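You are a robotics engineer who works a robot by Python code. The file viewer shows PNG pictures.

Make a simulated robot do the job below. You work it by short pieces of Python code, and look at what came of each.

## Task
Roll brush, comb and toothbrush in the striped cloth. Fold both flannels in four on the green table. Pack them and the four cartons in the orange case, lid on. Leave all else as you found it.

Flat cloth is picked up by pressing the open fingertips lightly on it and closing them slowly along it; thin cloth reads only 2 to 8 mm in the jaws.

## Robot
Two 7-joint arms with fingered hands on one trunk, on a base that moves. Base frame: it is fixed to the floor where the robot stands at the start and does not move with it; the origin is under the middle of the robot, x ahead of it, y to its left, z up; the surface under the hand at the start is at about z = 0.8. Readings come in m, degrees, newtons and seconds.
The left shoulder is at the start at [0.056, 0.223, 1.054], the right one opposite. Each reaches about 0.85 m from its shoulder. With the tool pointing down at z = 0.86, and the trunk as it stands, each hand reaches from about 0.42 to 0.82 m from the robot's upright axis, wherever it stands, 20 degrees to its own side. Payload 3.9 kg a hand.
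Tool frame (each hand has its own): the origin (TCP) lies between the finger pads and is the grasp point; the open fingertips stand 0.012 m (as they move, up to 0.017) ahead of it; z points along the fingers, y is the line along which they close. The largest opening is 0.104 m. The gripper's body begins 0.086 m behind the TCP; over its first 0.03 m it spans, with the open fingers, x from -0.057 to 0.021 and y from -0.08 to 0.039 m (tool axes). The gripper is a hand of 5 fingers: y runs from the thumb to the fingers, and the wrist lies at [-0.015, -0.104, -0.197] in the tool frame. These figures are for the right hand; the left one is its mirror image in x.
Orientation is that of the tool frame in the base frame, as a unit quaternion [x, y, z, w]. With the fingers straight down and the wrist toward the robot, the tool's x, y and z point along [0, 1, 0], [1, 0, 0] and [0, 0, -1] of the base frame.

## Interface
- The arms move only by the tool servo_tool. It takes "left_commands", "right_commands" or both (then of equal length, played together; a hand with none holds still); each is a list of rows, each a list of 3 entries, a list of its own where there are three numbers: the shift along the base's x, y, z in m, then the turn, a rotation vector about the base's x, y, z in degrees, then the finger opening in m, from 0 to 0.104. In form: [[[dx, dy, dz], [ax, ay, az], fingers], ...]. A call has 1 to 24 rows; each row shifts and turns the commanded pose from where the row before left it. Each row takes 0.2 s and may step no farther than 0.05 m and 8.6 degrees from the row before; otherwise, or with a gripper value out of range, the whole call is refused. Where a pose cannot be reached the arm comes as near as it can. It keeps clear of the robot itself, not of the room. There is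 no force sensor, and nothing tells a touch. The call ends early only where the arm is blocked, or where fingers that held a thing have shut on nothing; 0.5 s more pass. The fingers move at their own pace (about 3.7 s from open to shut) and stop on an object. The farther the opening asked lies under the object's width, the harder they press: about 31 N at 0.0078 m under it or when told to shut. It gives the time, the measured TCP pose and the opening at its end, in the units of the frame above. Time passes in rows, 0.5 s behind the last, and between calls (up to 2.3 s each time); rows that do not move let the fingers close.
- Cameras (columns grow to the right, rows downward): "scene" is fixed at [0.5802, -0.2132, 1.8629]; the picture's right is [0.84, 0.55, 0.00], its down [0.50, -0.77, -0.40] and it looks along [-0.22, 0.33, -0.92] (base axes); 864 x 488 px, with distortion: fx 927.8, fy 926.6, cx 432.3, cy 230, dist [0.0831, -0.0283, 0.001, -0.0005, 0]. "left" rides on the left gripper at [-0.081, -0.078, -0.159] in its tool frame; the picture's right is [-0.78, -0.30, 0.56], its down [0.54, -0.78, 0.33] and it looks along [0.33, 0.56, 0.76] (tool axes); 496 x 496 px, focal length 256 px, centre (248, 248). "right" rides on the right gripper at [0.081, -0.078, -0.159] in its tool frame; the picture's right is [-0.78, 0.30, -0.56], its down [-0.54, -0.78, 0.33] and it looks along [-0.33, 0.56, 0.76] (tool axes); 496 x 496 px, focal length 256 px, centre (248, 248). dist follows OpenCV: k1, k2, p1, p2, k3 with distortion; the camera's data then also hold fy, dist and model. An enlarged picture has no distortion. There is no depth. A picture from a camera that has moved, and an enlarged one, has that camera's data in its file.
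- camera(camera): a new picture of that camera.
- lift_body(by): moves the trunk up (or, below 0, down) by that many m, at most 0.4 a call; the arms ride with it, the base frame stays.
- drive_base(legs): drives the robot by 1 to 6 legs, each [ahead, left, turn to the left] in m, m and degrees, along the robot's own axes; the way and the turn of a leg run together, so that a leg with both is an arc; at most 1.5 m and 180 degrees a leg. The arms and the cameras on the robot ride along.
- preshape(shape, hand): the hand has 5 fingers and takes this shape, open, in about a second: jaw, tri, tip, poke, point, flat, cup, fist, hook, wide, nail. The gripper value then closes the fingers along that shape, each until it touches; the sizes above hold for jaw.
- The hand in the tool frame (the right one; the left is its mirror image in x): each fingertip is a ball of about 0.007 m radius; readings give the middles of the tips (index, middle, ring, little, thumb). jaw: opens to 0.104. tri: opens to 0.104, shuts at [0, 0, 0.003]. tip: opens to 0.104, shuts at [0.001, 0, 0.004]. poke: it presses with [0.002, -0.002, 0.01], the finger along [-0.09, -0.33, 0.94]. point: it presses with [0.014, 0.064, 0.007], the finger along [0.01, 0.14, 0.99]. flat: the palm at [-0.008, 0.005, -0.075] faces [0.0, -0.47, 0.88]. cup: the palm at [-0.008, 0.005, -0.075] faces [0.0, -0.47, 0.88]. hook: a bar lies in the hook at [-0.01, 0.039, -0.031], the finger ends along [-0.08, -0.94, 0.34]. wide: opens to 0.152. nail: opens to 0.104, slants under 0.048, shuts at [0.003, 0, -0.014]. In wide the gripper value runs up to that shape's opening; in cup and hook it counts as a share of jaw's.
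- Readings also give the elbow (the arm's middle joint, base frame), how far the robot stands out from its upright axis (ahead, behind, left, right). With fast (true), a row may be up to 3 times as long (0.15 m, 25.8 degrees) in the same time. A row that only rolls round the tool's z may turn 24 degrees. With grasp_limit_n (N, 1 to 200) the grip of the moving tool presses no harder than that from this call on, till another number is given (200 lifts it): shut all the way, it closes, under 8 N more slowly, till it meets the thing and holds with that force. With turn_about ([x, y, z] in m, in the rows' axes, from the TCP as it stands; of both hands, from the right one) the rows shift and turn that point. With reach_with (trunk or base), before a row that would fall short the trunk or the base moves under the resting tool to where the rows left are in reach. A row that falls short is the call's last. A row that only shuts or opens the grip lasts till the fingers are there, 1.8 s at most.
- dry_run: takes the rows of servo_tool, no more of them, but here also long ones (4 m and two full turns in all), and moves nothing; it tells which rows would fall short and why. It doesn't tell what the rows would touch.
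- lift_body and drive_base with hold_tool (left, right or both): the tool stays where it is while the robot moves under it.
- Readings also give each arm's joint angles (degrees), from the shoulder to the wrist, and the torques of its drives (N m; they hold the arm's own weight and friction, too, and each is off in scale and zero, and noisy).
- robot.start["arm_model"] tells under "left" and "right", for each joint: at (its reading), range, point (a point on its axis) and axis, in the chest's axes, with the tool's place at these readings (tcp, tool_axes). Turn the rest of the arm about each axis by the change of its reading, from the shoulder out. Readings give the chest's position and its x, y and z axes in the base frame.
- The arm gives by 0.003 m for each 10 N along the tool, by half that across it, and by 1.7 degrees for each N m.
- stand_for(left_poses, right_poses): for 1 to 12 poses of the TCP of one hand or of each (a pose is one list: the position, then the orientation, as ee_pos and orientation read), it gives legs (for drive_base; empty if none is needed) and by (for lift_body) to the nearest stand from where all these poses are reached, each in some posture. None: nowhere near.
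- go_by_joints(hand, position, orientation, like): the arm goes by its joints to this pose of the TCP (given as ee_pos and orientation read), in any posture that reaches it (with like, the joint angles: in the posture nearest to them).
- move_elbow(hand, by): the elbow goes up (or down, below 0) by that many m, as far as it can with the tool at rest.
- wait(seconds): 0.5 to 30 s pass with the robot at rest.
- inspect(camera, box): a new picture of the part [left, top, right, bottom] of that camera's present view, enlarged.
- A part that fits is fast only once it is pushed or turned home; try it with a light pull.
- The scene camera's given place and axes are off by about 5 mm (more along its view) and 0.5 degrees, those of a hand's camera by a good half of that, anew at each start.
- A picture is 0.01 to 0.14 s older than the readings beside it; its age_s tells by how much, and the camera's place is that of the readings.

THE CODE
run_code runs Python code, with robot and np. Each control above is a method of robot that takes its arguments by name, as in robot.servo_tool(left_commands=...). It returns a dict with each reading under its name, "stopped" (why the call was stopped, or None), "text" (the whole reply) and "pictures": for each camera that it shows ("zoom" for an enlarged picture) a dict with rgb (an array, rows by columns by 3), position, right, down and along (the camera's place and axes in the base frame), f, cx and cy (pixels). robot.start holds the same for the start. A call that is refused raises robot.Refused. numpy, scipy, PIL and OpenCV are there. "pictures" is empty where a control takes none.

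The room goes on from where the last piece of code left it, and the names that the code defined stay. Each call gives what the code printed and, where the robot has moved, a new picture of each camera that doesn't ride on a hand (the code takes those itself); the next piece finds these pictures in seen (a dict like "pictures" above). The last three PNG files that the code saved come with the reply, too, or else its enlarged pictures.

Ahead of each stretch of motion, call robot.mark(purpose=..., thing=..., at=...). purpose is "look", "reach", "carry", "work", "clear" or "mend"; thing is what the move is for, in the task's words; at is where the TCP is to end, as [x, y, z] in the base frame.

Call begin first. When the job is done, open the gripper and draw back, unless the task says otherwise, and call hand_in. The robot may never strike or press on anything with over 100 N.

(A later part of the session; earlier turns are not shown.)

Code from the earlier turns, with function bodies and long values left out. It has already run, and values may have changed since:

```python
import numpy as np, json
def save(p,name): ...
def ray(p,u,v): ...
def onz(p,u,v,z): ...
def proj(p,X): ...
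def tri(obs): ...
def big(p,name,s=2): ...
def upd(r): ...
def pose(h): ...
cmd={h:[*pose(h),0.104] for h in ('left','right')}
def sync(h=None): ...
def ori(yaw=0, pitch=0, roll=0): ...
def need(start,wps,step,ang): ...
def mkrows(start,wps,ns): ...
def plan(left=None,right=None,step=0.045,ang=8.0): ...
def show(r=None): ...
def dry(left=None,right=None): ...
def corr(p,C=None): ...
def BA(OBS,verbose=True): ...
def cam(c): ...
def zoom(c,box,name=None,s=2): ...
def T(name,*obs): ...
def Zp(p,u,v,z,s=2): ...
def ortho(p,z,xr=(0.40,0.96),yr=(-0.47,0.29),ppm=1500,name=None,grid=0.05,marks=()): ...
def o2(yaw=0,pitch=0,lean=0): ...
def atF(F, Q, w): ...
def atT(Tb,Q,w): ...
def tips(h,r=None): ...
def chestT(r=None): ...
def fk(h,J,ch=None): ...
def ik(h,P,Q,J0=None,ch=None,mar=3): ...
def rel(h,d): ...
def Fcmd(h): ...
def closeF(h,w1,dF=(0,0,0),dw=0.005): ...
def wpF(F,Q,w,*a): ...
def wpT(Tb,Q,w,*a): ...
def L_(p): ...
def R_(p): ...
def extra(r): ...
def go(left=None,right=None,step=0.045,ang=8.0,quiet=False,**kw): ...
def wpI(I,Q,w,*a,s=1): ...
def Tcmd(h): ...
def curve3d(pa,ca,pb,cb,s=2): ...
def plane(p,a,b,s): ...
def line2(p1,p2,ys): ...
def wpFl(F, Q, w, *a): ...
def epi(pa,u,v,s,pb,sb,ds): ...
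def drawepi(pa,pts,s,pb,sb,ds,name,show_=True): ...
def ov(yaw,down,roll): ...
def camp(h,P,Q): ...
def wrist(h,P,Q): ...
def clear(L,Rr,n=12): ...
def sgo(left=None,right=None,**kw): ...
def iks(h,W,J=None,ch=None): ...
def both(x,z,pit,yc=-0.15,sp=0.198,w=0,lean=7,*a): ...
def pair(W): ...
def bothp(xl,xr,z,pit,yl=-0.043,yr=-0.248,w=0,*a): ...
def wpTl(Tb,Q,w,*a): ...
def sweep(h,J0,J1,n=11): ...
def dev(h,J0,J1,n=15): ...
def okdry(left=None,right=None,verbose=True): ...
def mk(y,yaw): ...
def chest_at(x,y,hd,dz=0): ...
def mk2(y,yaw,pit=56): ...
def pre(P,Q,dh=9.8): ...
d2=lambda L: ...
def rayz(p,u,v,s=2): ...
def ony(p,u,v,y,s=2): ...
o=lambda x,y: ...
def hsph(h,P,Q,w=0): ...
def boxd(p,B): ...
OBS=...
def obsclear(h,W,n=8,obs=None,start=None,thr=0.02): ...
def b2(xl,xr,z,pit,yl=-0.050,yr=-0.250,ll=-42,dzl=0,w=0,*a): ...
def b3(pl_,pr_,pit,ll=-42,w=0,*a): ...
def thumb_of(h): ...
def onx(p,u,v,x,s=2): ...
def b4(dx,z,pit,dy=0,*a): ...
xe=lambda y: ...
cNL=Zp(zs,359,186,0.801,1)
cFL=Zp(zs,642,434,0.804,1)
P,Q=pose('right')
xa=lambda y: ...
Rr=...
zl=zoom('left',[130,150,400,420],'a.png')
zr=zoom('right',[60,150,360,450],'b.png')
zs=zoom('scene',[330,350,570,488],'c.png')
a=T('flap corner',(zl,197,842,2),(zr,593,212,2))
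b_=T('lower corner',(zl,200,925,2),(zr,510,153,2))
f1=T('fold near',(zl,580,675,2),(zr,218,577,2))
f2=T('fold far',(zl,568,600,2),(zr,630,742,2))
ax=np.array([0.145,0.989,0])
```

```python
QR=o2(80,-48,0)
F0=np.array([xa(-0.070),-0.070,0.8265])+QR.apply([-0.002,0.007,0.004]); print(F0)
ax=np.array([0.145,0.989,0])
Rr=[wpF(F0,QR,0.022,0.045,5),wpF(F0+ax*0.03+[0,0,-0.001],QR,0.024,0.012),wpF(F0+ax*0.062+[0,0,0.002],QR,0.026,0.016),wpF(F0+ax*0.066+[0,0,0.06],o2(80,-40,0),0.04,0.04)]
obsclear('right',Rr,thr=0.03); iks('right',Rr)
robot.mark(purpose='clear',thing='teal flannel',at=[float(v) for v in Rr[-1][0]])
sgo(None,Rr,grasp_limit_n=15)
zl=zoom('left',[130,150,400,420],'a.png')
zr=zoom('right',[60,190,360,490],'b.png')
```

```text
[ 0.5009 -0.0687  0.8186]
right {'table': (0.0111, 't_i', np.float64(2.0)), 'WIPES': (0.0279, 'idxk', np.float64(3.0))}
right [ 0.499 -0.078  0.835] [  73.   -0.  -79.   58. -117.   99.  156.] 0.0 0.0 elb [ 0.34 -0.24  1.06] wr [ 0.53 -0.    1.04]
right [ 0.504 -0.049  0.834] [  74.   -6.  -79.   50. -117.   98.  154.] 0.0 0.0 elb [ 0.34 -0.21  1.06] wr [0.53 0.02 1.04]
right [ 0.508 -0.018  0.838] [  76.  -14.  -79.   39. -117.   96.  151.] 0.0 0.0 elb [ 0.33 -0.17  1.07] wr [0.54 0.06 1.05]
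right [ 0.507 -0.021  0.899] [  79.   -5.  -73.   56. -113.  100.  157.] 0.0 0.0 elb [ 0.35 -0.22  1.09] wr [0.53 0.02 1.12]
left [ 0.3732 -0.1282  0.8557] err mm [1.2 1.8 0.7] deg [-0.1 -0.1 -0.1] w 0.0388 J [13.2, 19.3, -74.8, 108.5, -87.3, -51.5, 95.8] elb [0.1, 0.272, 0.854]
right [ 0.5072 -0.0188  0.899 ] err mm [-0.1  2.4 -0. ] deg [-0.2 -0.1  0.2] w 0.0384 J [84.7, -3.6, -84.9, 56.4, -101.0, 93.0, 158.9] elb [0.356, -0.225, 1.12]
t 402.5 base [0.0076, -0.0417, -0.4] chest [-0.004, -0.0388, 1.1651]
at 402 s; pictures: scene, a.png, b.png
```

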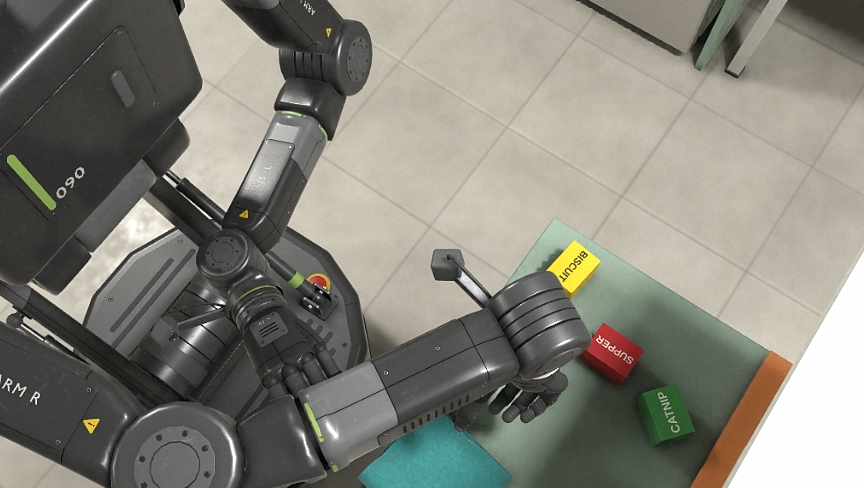

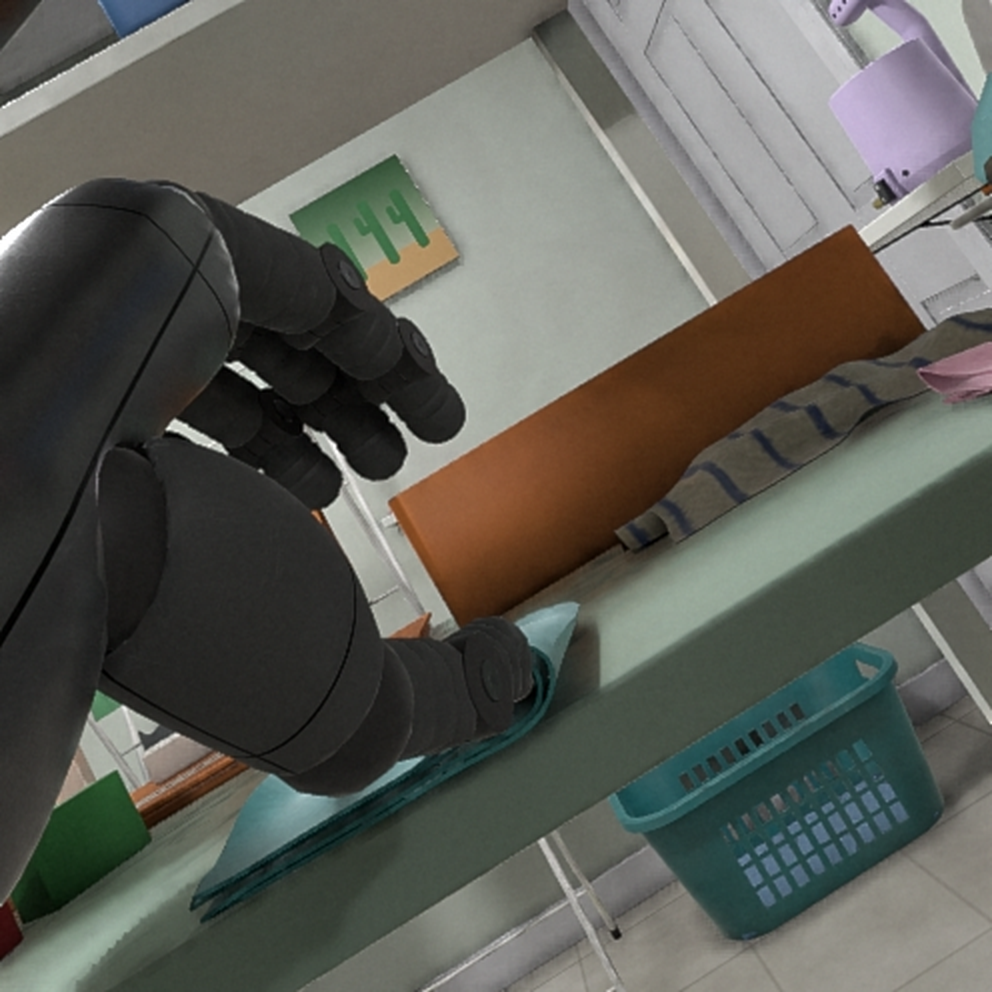

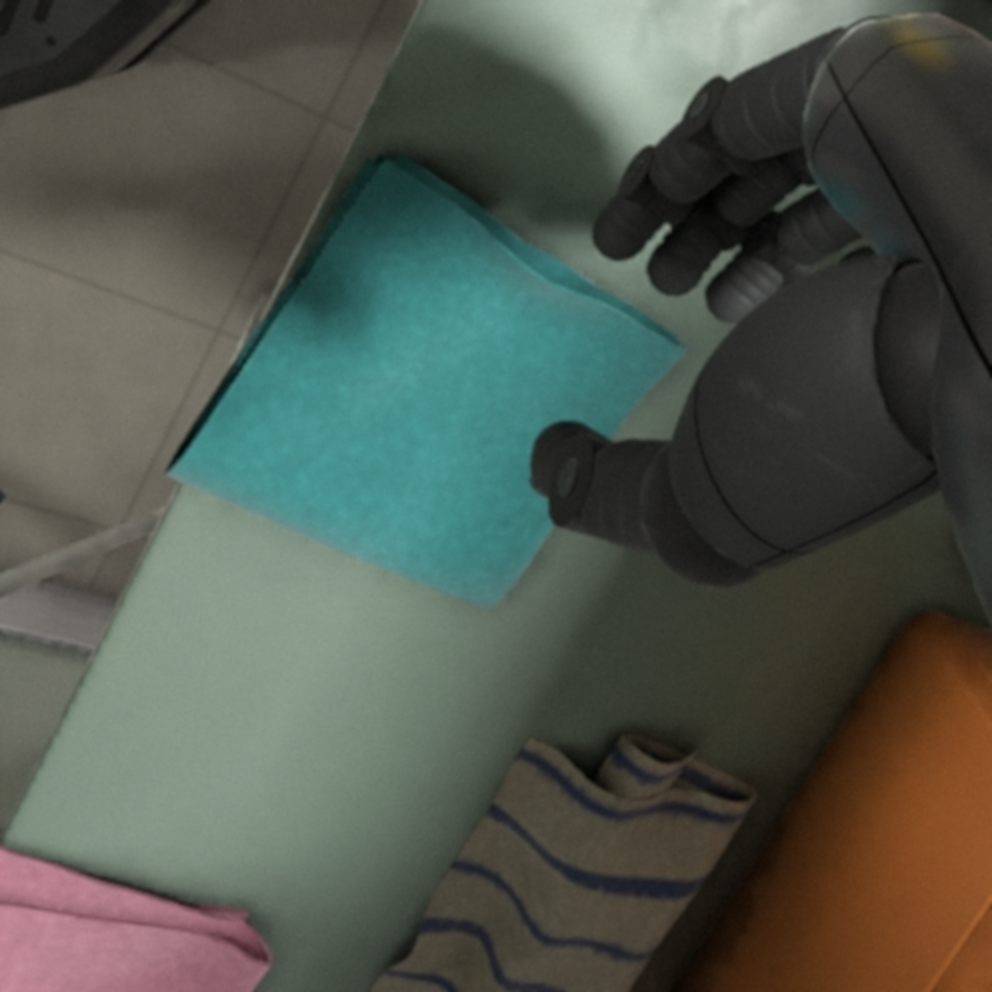

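```python
tc=[Zp(zr,398,157,0.802),Zp(zr,685,346,0.806),Zp(zr,490,605,0.81),Zp(zr,167,472,0.81)]; print(np.round(tc,4))
Qp=o2(81.5,1,0)
Rr=[((0.575,-0.085,0.875),o2(81,-14,0),0.04),((0.586,-0.101,0.8117),Qp,0.04,0.025),((0.547,-0.099,0.8117),Qp,0.04,0.008),((0.553,-0.105,0.87),o2(81,6,0),0.045)]
QL=o2(-5,55,0)
L=[wpT((0.378,-0.10,0.805),o2(-14,59,0),0.05),wpT((0.388,-0.084,0.786),QL,0.06)]; L=L+[L[-1],L[-1]]
obsclear('right',Rr); obsclear('left',L); clear(L,Rr); iks('right',Rr); iks('left',L); print(okdry(L,Rr))
print('--- right to pink')
J=iks('right',[Rr[-1],((0.49,-0.25,0.92),o2(65,28,0)),((0.425,-0.31,0.91),o2(28,38,4)),((0.39,-0.35,0.86),o2(-12,50,0)),wpT((0.42,-0.365,0.78),o2(-13,55,0),0.06)],J=None)
print('--- placing')
for bx in (0.10,0.13,0.16):
    ch=chest_at(bx,-0.042,-0.4); print(bx)
    iks('left',[((0.87,-0.205,0.93),o2(-2,25,0)),((0.80,-0.203,0.828),o2(-2,10,0))],ch=ch)
    iks('right',[((0.865,-0.35,0.93),o2(-2,25,0)),((0.795,-0.35,0.828),o2(-2,10,0))],J=[60,40,-70,90,0,-50,90],ch=ch)
```

```text
[[ 0.4568 -0.0198  0.802 ]
 [ 0.5745 -0.0417  0.806 ]
 [ 0.5516 -0.1575  0.81  ]
 [ 0.4324 -0.1399  0.81  ]]
right {'table': (0.0017, 't_m', np.float64(3.0))}
left {}
least gap (np.float64(0.111), 'idx', 'cam', 3.0) largest TCP distance 0.189
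right [ 0.575 -0.085  0.875] [ 77.  14. -73.  60. -95.  75. 139.] 0.0 0.0 elb [ 0.34 -0.33  1.08] wr [ 0.58 -0.14  1.09]
right [ 0.586 -0.101  0.812] [ 66.  19. -65.  55. -88.  65. 122.] 0.0 0.0 elb [ 0.32 -0.35  1.03] wr [ 0.58 -0.21  1.01]
right [ 0.547 -0.099  0.812] [ 63.  25. -66.  70. -91.  63. 131.] 0.0 0.0 elb [ 0.3  -0.39  1.02] wr [ 0.55 -0.21  1.01]
right [ 0.553 -0.105  0.87 ] [ 65.  28. -62.  74. -86.  65. 132.] 0.0 0.0 elb [ 0.3  -0.4   1.03] wr [ 0.55 -0.23  1.06]
left [ 0.391 -0.103  0.834] [ 10.  16. -71. 106. -83. -58.  89.] 0.0 0.0 elb [0.08 0.25 0.85] wr [ 0.18 -0.03  0.85]
left [ 0.407 -0.086  0.818] [  8.  12. -67. 103. -81. -64.  86.] 0.0 0.0 elb [0.07 0.23 0.84] wr [ 0.19 -0.05  0.85]
left [ 0.407 -0.086  0.818] [  8.  12. -67. 103. -81. -64.  86.] 0.0 0.0 elb [0.07 0.23 0.84] wr [ 0.19 -0.05  0.85]
left [ 0.407 -0.086  0.818] [  8.  12. -67. 103. -81. -64.  86.] 0.0 0.0 elb [0.07 0.23 0.84] wr [ 0.19 -0.05  0.85]
True
--- right to pink
right [ 0.553 -0.105  0.87 ] [ 64.  28. -61.  74. -87.  66. 132.] 0.0 0.0 elb [ 0.3  -0.4   1.03] wr [ 0.55 -0.23  1.06]
right [ 0.49 -0.25  0.92] [ 38.  59. -38.  99. -64.  48. 123.] 0.0 0.0 elb [ 0.15 -0.54  1.03] wr [ 0.43 -0.42  1.05]
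right [ 0.425 -0.31   0.91 ] [ 21.  89. -53. 125. -75. -16. 149.] 0.0 0.0 elb [ 0.05 -0.59  1.15] wr [ 0.26 -0.43  1.  ]
right [ 0.39 -0.35  0.86] [  3.  69. -58. 131. -60. -76. 111.] 0.0 0.0 elb [ 0.04 -0.56  1.03] wr [ 0.17 -0.32  0.91]
right [ 0.438 -0.369  0.812] [  8.  61. -59. 113. -67. -71. 119.] 0.0 0.0 elb [ 0.06 -0.54  0.99] wr [ 0.22 -0.33  0.84]
--- placing
0.1
left [ 0.87  -0.205  0.93 ] [ 81. -20. -90.  21.  21. -34.  75.] 36.4 8.2 elb [0.42 0.05 1.1 ] wr [ 0.66 -0.14  1.05]
left [ 0.8   -0.203  0.828] [ 75. -20. -90.  23.  32. -41.  67.] 25.5 7.0 elb [0.41 0.05 1.07] wr [ 0.63 -0.15  1.  ]
right [ 0.865 -0.35   0.93 ] [ 77.  35. -77.  55.  40. -31.  44.] 0.0 0.0 elb [ 0.39 -0.44  1.09] wr [ 0.69 -0.36  1.06]
right [ 0.795 -0.35   0.828] [ 71.  38. -81.  61.  48. -38.  41.] 0.0 0.0 elb [ 0.38 -0.45  1.07] wr [ 0.66 -0.36  1.  ]
0.13
left [ 0.87  -0.205  0.93 ] [ 81. -20. -90.  25.  21. -41.  75.] 20.1 5.3 elb [0.45 0.05 1.1 ] wr [ 0.67 -0.15  1.06]
left [ 0.8   -0.203  0.828] [ 74. -20. -90.  28.  31. -47.  69.] 12.6 3.9 elb [0.44 0.05 1.07] wr [ 0.65 -0.16  1.  ]
right [ 0.865 -0.35   0.93 ] [ 76.  41. -79.  67.  34. -34.  52.] 0.0 0.0 elb [ 0.4  -0.47  1.09] wr [ 0.69 -0.36  1.06]
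right [ 0.795 -0.35   0.828] [ 71.  44. -83.  71.  44. -40.  49.] 0.0 0.0 elb [ 0.39 -0.48  1.07] wr [ 0.66 -0.36  1.  ]
0.16
left [ 0.87  -0.205  0.93 ] [ 81. -20. -90.  30.  21. -49.  76.] 7.1 2.2 elb [0.48 0.05 1.1 ] wr [ 0.69 -0.17  1.06]
left [ 0.8   -0.203  0.828] [ 74. -20. -90.  32.  30. -54.  71.] 2.2 0.7 elb [0.47 0.05 1.07] wr [ 0.66 -0.18  1.  ]
right [ 0.865 -0.35   0.93 ] [ 74.  46. -78.  76.  30. -38.  57.] 0.0 0.0 elb [ 0.41 -0.49  1.09] wr [ 0.69 -0.36  1.06]
right [ 0.795 -0.35   0.828] [ 69.  49. -83.  80.  39. -42.  54.] 0.0 0.0 elb [ 0.4  -0.5   1.07] wr [ 0.66 -0.36  1.  ]
at 402 s; pictures: scene
```

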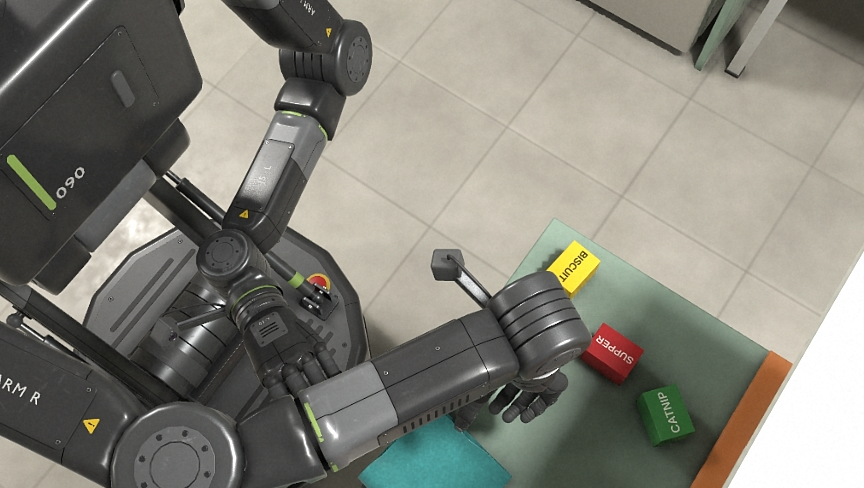

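```python
Rr=[((0.580,-0.088,0.87),o2(81,-14,0),0.04),((0.587,-0.101,0.8119),Qp,0.04,0.025),((0.5455,-0.100,0.8119),Qp,0.04,0.008),((0.553,-0.108,0.87),o2(81,6,0),0.045)]
robot.mark(purpose='work',thing='teal flannel',at=[0.5455,-0.1,0.812])
go(L,Rr,grasp_limit_n=15)
zl=zoom('left',[180,150,450,420],'a.png')
zr=zoom('right',[20,150,320,450],'b.png')
zs=zoom('scene',[310,350,550,488],'c.png')
```

```text
left [ 0.4067 -0.0852  0.8185] err mm [0.  0.4 0.5] deg [ 0.1 -0.2 -0.3] w 0.0587 J [7.5, 11.7, -67.0, 103.6, -81.2, -63.0, 85.9] elb [0.072, 0.2311, 0.841]
right [ 0.5523 -0.1057  0.8694] err mm [-0.7  2.3 -0.6] deg [0.2 0.1 0.2] w 0.0441 J [65.7, 28.5, -63.6, 74.2, -85.1, 64.0, 131.5] elb [0.301, -0.406, 1.038]
t 406.5 base [0.0076, -0.0418, -0.4] chest [-0.0043, -0.0406, 1.1651]
at 407 s; pictures: scene, a.png, b.png, c.png
```

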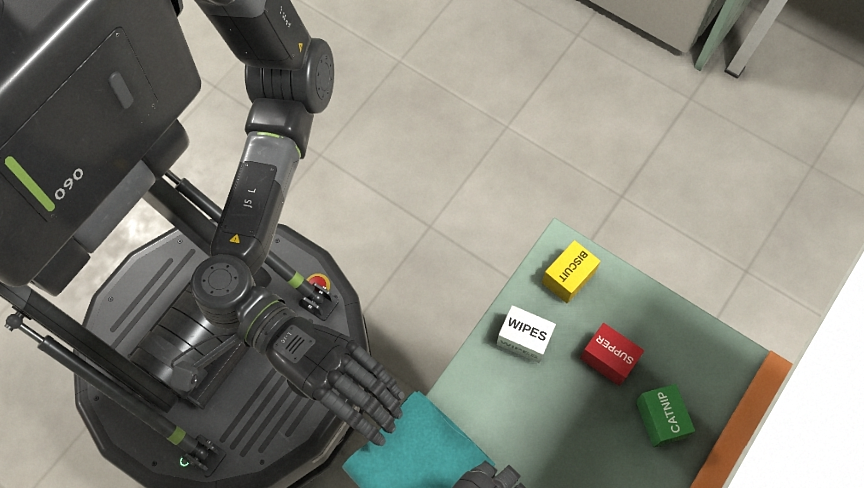

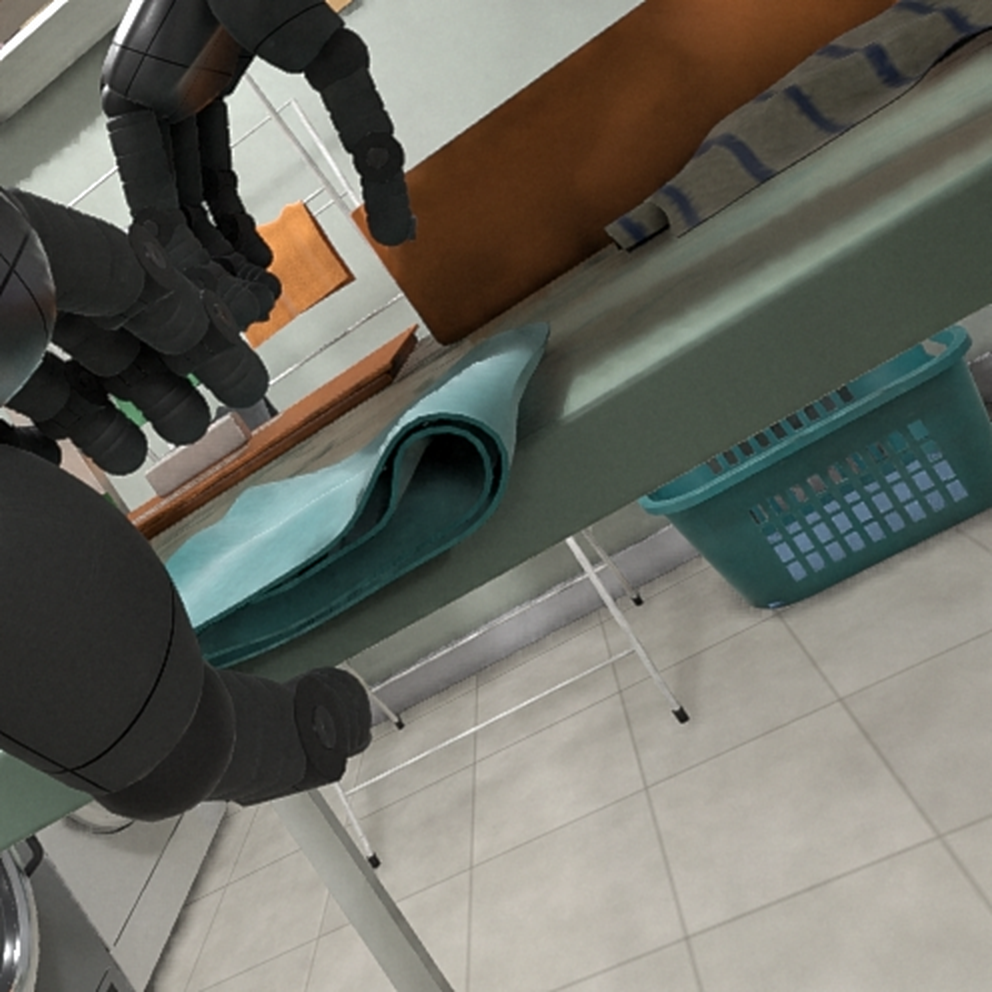

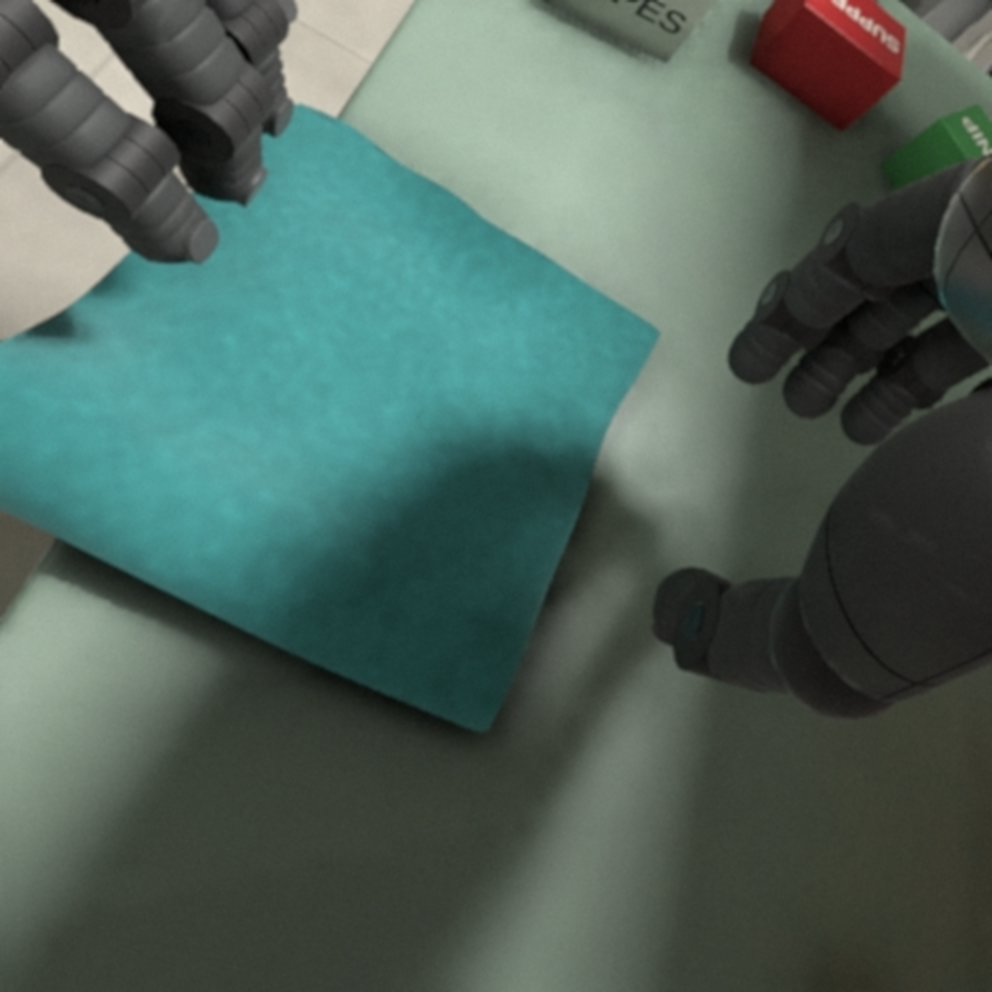

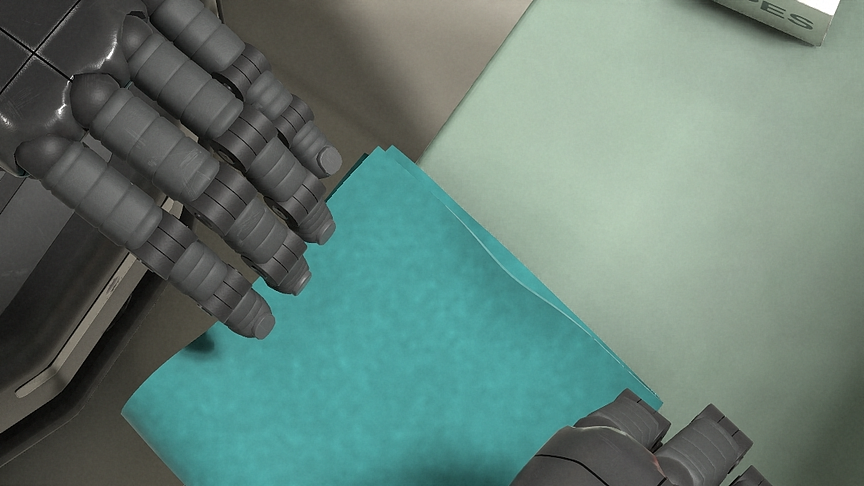

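```python
a=Zp(zs,388,146,0.802,1); b_=Zp(zs,122,412,0.812,1); m=Zp(zs,262,275,0.803,1); c_=Zp(zs,663,403,0.805,1); print(a,b_,m,c_)
QL=o2(-6,55,0)
L=[wpT((0.412,-0.081,0.777),QL,0.06),wpT((0.4295,-0.079,0.779),QL,0.058),wpT((0.4300,-0.079,0.8105),QL,0.044,0.011)]
Rr=[((0.49,-0.24,0.915),o2(66,26,0),0.055),((0.425,-0.29,0.897),o2(36,35,4),0.058),((0.385,-0.355,0.865),o2(-11,50,0),0.06)]
OBS['pink']=((0.475,-0.375,0.815),(0.07,0.07,0.022),-11)
obsclear('left',L); obsclear('right',Rr,thr=0.05); clear(L,Rr); iks('right',Rr)
robot.mark(purpose='reach',thing='teal flannel and pink flannel',at=[0.432,-0.079,0.818])
sgo(L,Rr,grasp_limit_n=15)
zl=zoom('left',[180,150,496,466],'a.png')
zr=zoom('right',[70,150,370,450],'b.png')
zs=zoom('scene',[310,350,550,488],'c.png')
```

```text
[ 0.4327 -0.0181  0.802 ] [ 0.4112 -0.1353  0.812 ] [ 0.4223 -0.0751  0.803 ] [ 0.5507 -0.0392  0.805 ]
left {'table': (0.005, 't_t', np.float64(2.71))}
right {'pink': (0.0287, 't_t', np.float64(2.29))}
least gap (np.float64(0.065), 'cam', 'cam', 3.0) largest TCP distance 0.282
right [ 0.49  -0.24   0.915] [ 44.  60. -46.  99. -65.  46. 124.] 0.0 0.0 elb [ 0.16 -0.54  1.04] wr [ 0.43 -0.41  1.05]
right [ 0.425 -0.29   0.897] [ -6.  79. -19. 122. -56.   4. 124.] 0.0 0.0 elb [ 0.04 -0.59  1.09] wr [ 0.28 -0.43  1.  ]
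right [ 0.385 -0.355  0.865] [-28.  52. -17. 132. -63. -52.  99.] 0.0 0.0 elb [-0.06 -0.52  0.97] wr [ 0.17 -0.33  0.91]
left [ 0.4441 -0.0797  0.8369] err mm [0.  0.8 0.9] deg [ 0.1 -0.3  0.1] w 0.0452 J [12.0, 12.0, -63.8, 104.1, -74.7, -60.0, 82.9] elb [0.098, 0.233, 0.845]
right [ 0.385  -0.3521  0.8656] err mm [0.  2.9 0.6] deg [-0.1 -0.4  0.4] w 0.0593 J [-30.6, 45.4, -12.0, 132.3, -63.5, -46.3, 94.8] elb [-0.08, -0.493, 0.958]
t 410.9 base [0.0076, -0.0417, -0.4] chest [-0.0063, -0.0414, 1.1644]
at 411 s; pictures: scene, a.png, b.png, c.png
```

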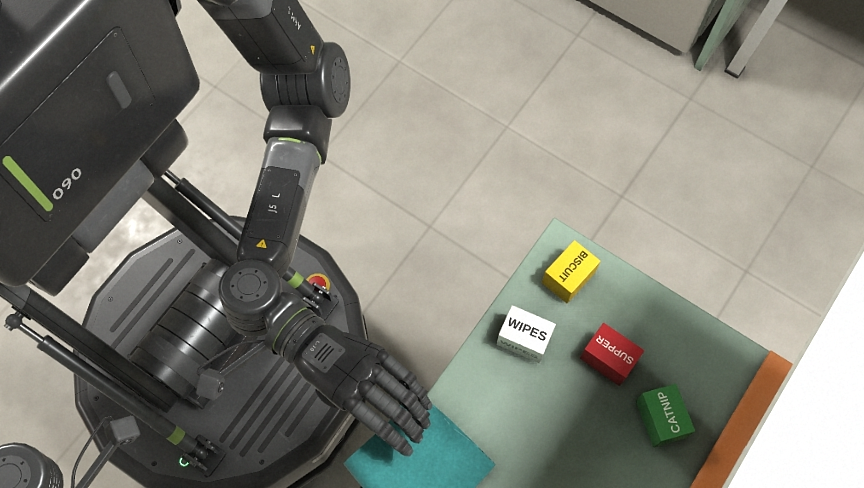

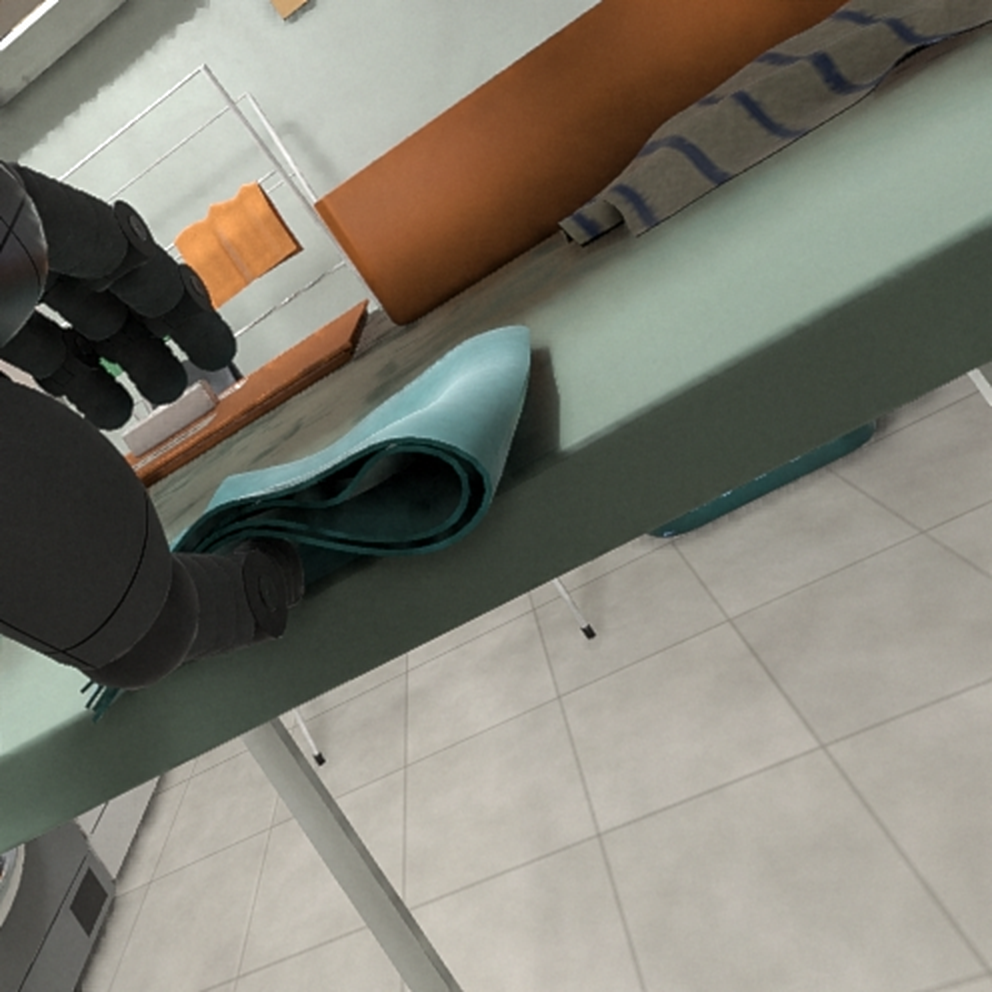

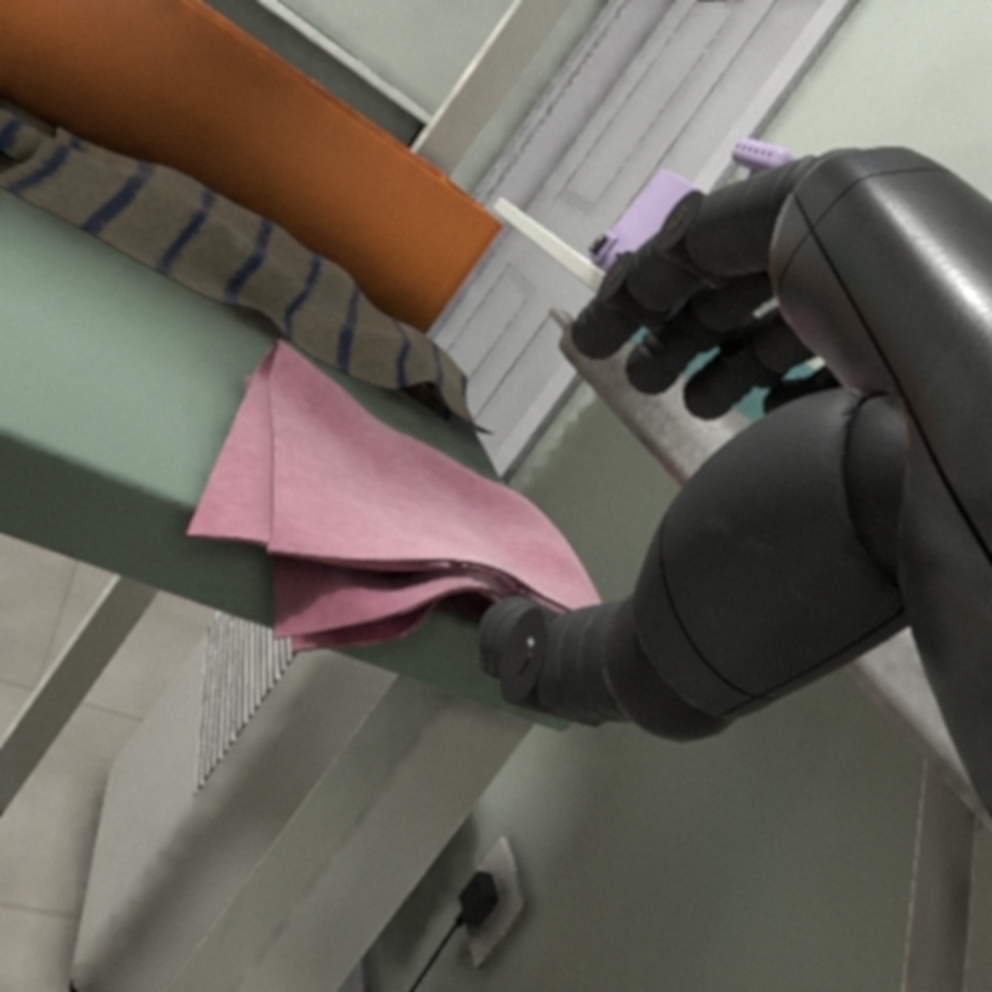

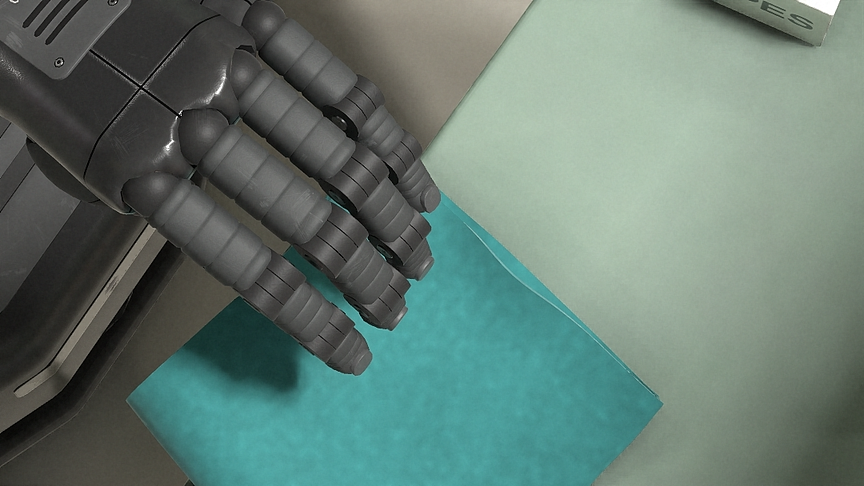

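```python
pl=cam('left'); big(pl,'a.png'); pr=cam('right'); big(pr,'b.png')
zr=zoom('right',[110,240,290,420],'c.png')
```

```text
at 411 s; pictures: a.png, b.png, c.png
```

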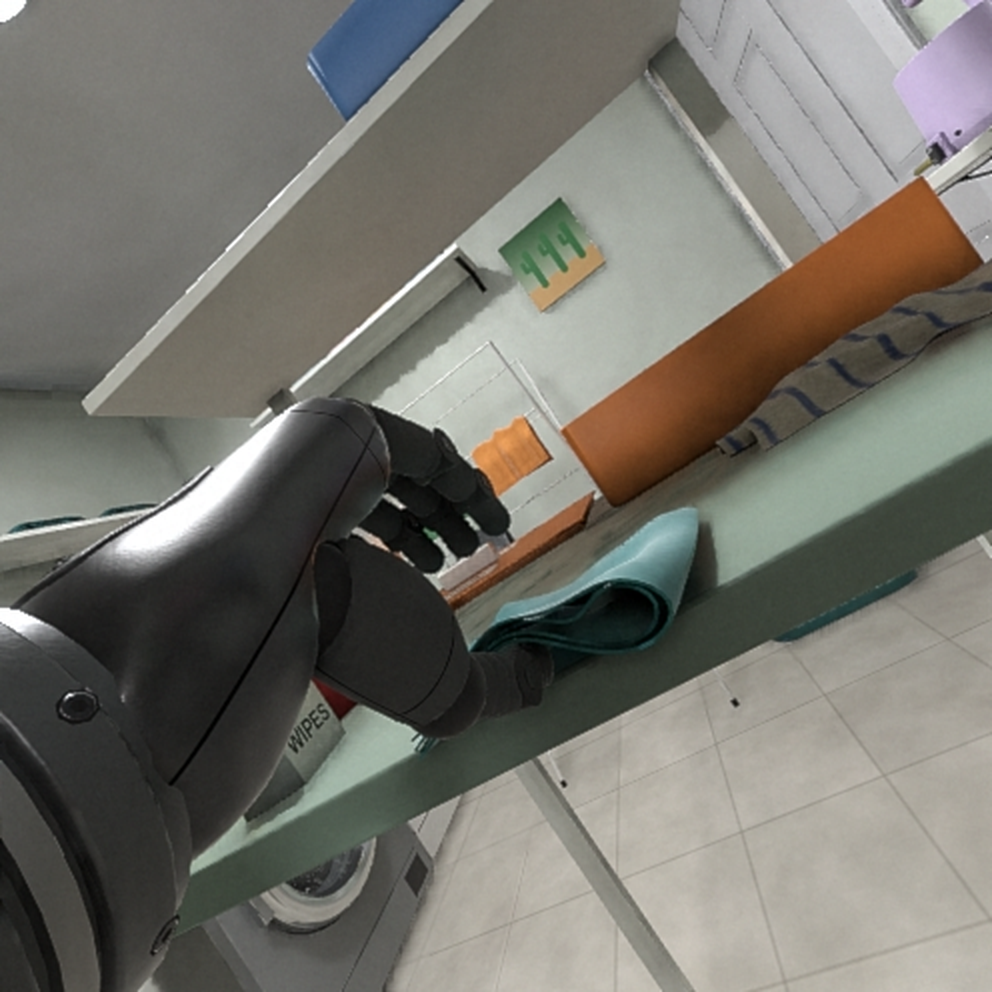

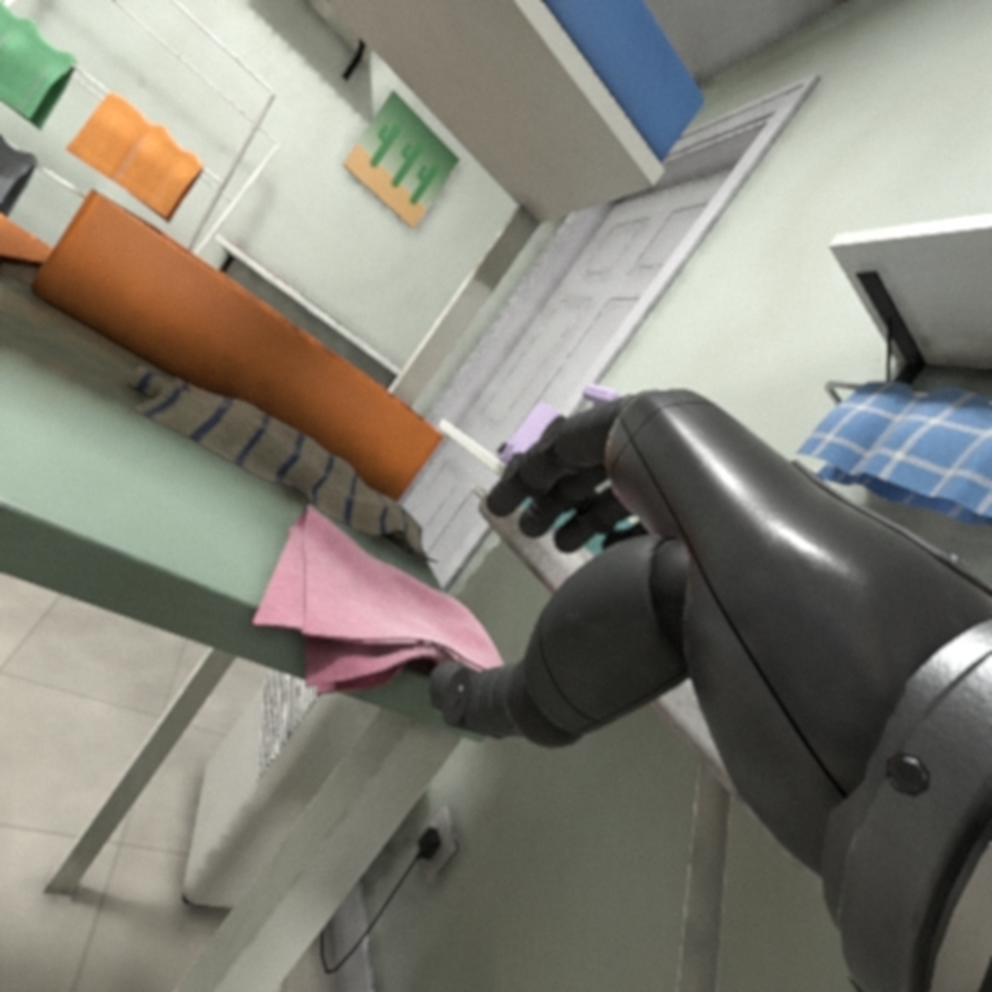

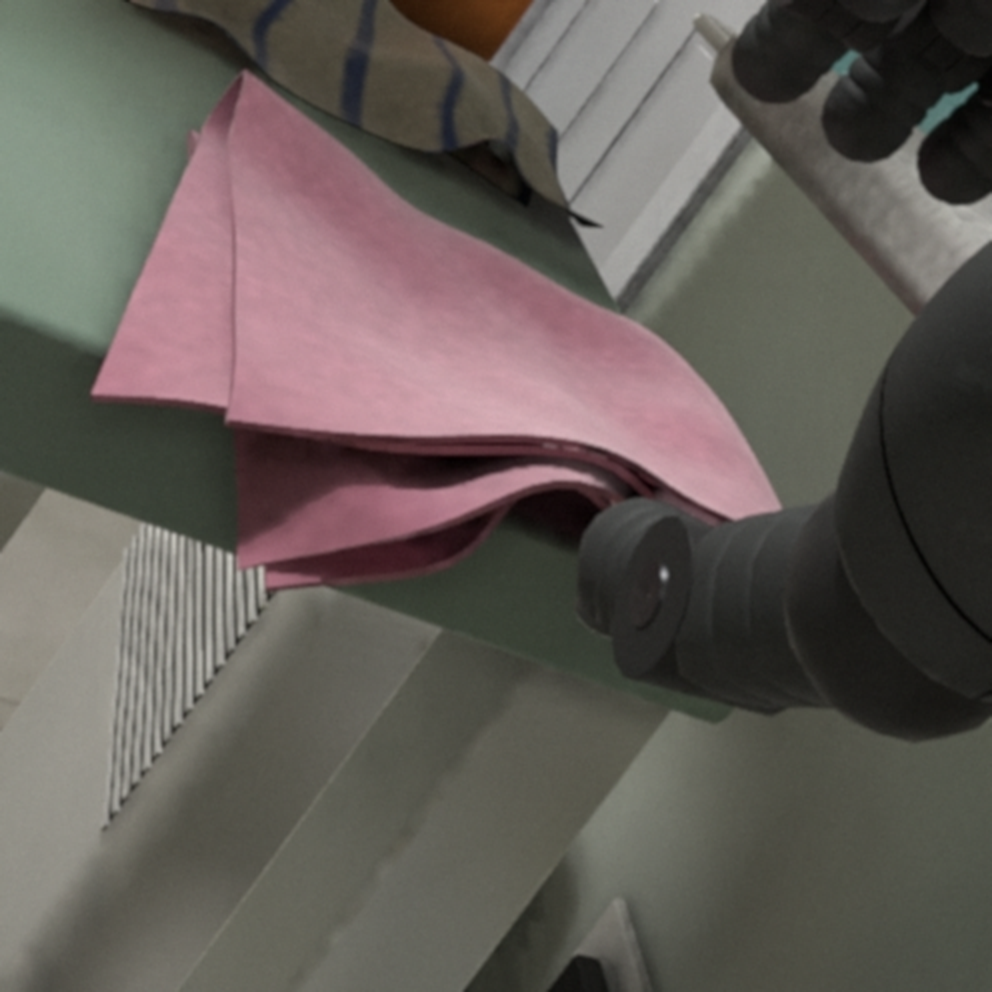

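```python
for nm,u,v in [('top inner corner',93,396),('top outer corner',228,421),('low corner a',240,568),('low corner b',268,588),('low hem',450,565),('arch left',505,515),('arch top',560,484),('arch right',605,505),('top hem mid',560,440),('right end',780,510),('table edge',520,520),('table edge2',580,545),('table edge3',90,362),('leg top l',440,632),('leg top r',668,712),('table corner',725,720)]:
    print(nm,np.round(onx(zr,u,v,0.405),3),np.round(onx(zr,u,v,0.418),3),np.round(onx(zr,u,v,0.43),3))
print(Zp(zr,245,72,0.812),Zp(zr,640,322,0.812),Zp(zr,195,130,0.802))
print(corr(zr)['position'])
# ironing board edge
for u,v in [(485,520),(520,562),(545,588),(660,705),(700,748),(735,795)]: print(Zp(pr,u,v,0.835),end=' ')
```

```text
top inner corner [ 0.405 -0.294  0.807] [ 0.418 -0.298  0.799] [ 0.43  -0.301  0.792]
top outer corner [ 0.405 -0.311  0.81 ] [ 0.418 -0.316  0.803] [ 0.43  -0.321  0.796]
low corner a [ 0.405 -0.325  0.79 ] [ 0.418 -0.331  0.781] [ 0.43  -0.337  0.773]
low corner b [ 0.405 -0.331  0.788] [ 0.418 -0.337  0.78 ] [ 0.43  -0.343  0.771]
low hem [ 0.405 -0.353  0.801] [ 0.418 -0.362  0.793] [ 0.43  -0.369  0.786]
arch left [ 0.405 -0.356  0.812] [ 0.418 -0.364  0.805] [ 0.43  -0.372  0.798]
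arch top [ 0.405 -0.361  0.82 ] [ 0.418 -0.37   0.813] [ 0.43  -0.378  0.807]
arch right [ 0.405 -0.37   0.819] [ 0.418 -0.379  0.813] [ 0.43  -0.388  0.807]
top hem mid [ 0.405 -0.356  0.826] [ 0.418 -0.364  0.82 ] [ 0.43  -0.372  0.815]
right end [ 0.405 -0.399  0.83 ] [ 0.418 -0.411  0.824] [ 0.43  -0.422  0.819]
table edge [ 0.405 -0.359  0.812] [ 0.418 -0.367  0.805] [ 0.43  -0.375  0.798]
table edge2 [ 0.405 -0.371  0.812] [ 0.418 -0.38   0.805] [ 0.43  -0.389  0.798]
table edge3 [ 0.405 -0.291  0.811] [ 0.418 -0.295  0.804] [ 0.43  -0.298  0.797]
leg top l [ 0.405 -0.359  0.79 ] [ 0.418 -0.368  0.781] [ 0.43  -0.376  0.773]
leg top r [ 0.405 -0.406  0.789] [ 0.418 -0.419  0.78 ] [ 0.43  -0.43   0.772]
table corner [ 0.405 -0.418  0.791] [ 0.418 -0.431  0.782] [ 0.43  -0.443  0.774]
[ 0.5462 -0.3215  0.812 ] [ 0.5131 -0.4253  0.812 ] [ 0.5257 -0.3147  0.802 ]
[ 0.2312 -0.2424  0.9062]
[ 0.7506 -0.5526  0.835 ] [ 0.6285 -0.5397  0.835 ] [ 0.5803 -0.543   0.835 ] [ 0.436  -0.5588  0.835 ] [ 0.3985 -0.5582  0.835 ] [ 0.3616 -0.5425  0.835 ]
at 411 s; pictures: none, as the robot has not moved
```

```python
r=upd(robot.move_elbow(hand='right',by=0.07)); sync('right'); show()
QR=o2(-11,54,0)
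Rr=[wpT((0.390,-0.3635,0.794),QR,0.06),wpT((0.418,-0.369,0.797),QR,0.056,0.014),wpT((0.4215,-0.3695,0.8108),QR,0.046,0.007)]
L=[wpT((0.435,-0.0795,0.8112),QL,0.04),wpT((0.4355,-0.0795,0.8125),QL,0.022,0.045,3),wpT((0.4355,-0.0795,0.8135),QL,0.0,0.045,4)]
obsclear('right',Rr,thr=0.05); clear(L,Rr); iks('right',Rr)
sgo(L,Rr,grasp_limit_n=15)
zl=zoom('left',[180,200,400,420],'a.png')
zr=zoom('right',[110,220,310,420],'b.png')
print(tips('right'))
```

```text
left [ 0.4443 -0.0796  0.837 ] err mm [0.2 0.9 1. ] deg [ 0.1 -0.3  0.1] w 0.0452 J [12.0, 12.0, -63.8, 104.2, -74.6, -60.0, 82.8] elb [0.098, 0.233, 0.845]
right [ 0.3847 -0.3527  0.8655] err mm [0. 0. 0.] deg [0. 0. 0.] w 0.0593 J [-10.6, 67.5, -42.5, 132.4, -61.8, -69.7, 109.1] elb [0.014, -0.561, 1.026]
t 412.5 base [0.0076, -0.0418, -0.4] chest [-0.0061, -0.0416, 1.1642]
right {'table': (0.0044, 't_t', np.float64(2.43)), 'pink': (-0.0228, 't_t', np.float64(3.0))}
least gap (np.float64(0.061), 'cam', 'cam', 0.55) largest TCP distance 0.293
right [ 0.409 -0.367  0.826] [ -7.  61. -44. 120. -70. -66. 116.] 0.0 0.0 elb [ 0.01 -0.55  0.99] wr [ 0.19 -0.34  0.86]
right [ 0.436 -0.372  0.827] [ -3.  60. -44. 117. -67. -62. 115.] 0.0 0.0 elb [ 0.02 -0.54  0.99] wr [ 0.22 -0.35  0.86]
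right [ 0.436 -0.372  0.837] [ -3.  61. -43. 119. -65. -62. 114.] 0.0 0.0 elb [ 0.03 -0.55  0.99] wr [ 0.22 -0.35  0.87]
left [ 0.4372 -0.0789  0.8214] err mm [0.2 0.8 0.4] deg [ 0.1 -0.3  0.3] w 0.0 J [10.9, 12.3, -64.6, 102.3, -77.3, -60.1, 85.9] elb [0.092, 0.235, 0.844]
right [ 0.4366 -0.3728  0.836 ] err mm [ 0.2 -0.4 -0.8] deg [ 0.1  0.3 -0.1] w 0.0454 J [-4.7, 60.8, -41.3, 118.9, -65.1, -61.8, 113.8] elb [0.024, -0.543, 0.991]
t 414.8 base [0.0076, -0.0418, -0.4] chest [-0.0059, -0.0416, 1.1642]
[[ 0.4583 -0.3714  0.8582]
 [ 0.4551 -0.3874  0.8587]
 [ 0.45   -0.4033  0.8586]
 [ 0.4379 -0.4175  0.8701]
 [ 0.4213 -0.3697  0.8089]]
at 415 s; pictures: scene, a.png, b.png
```

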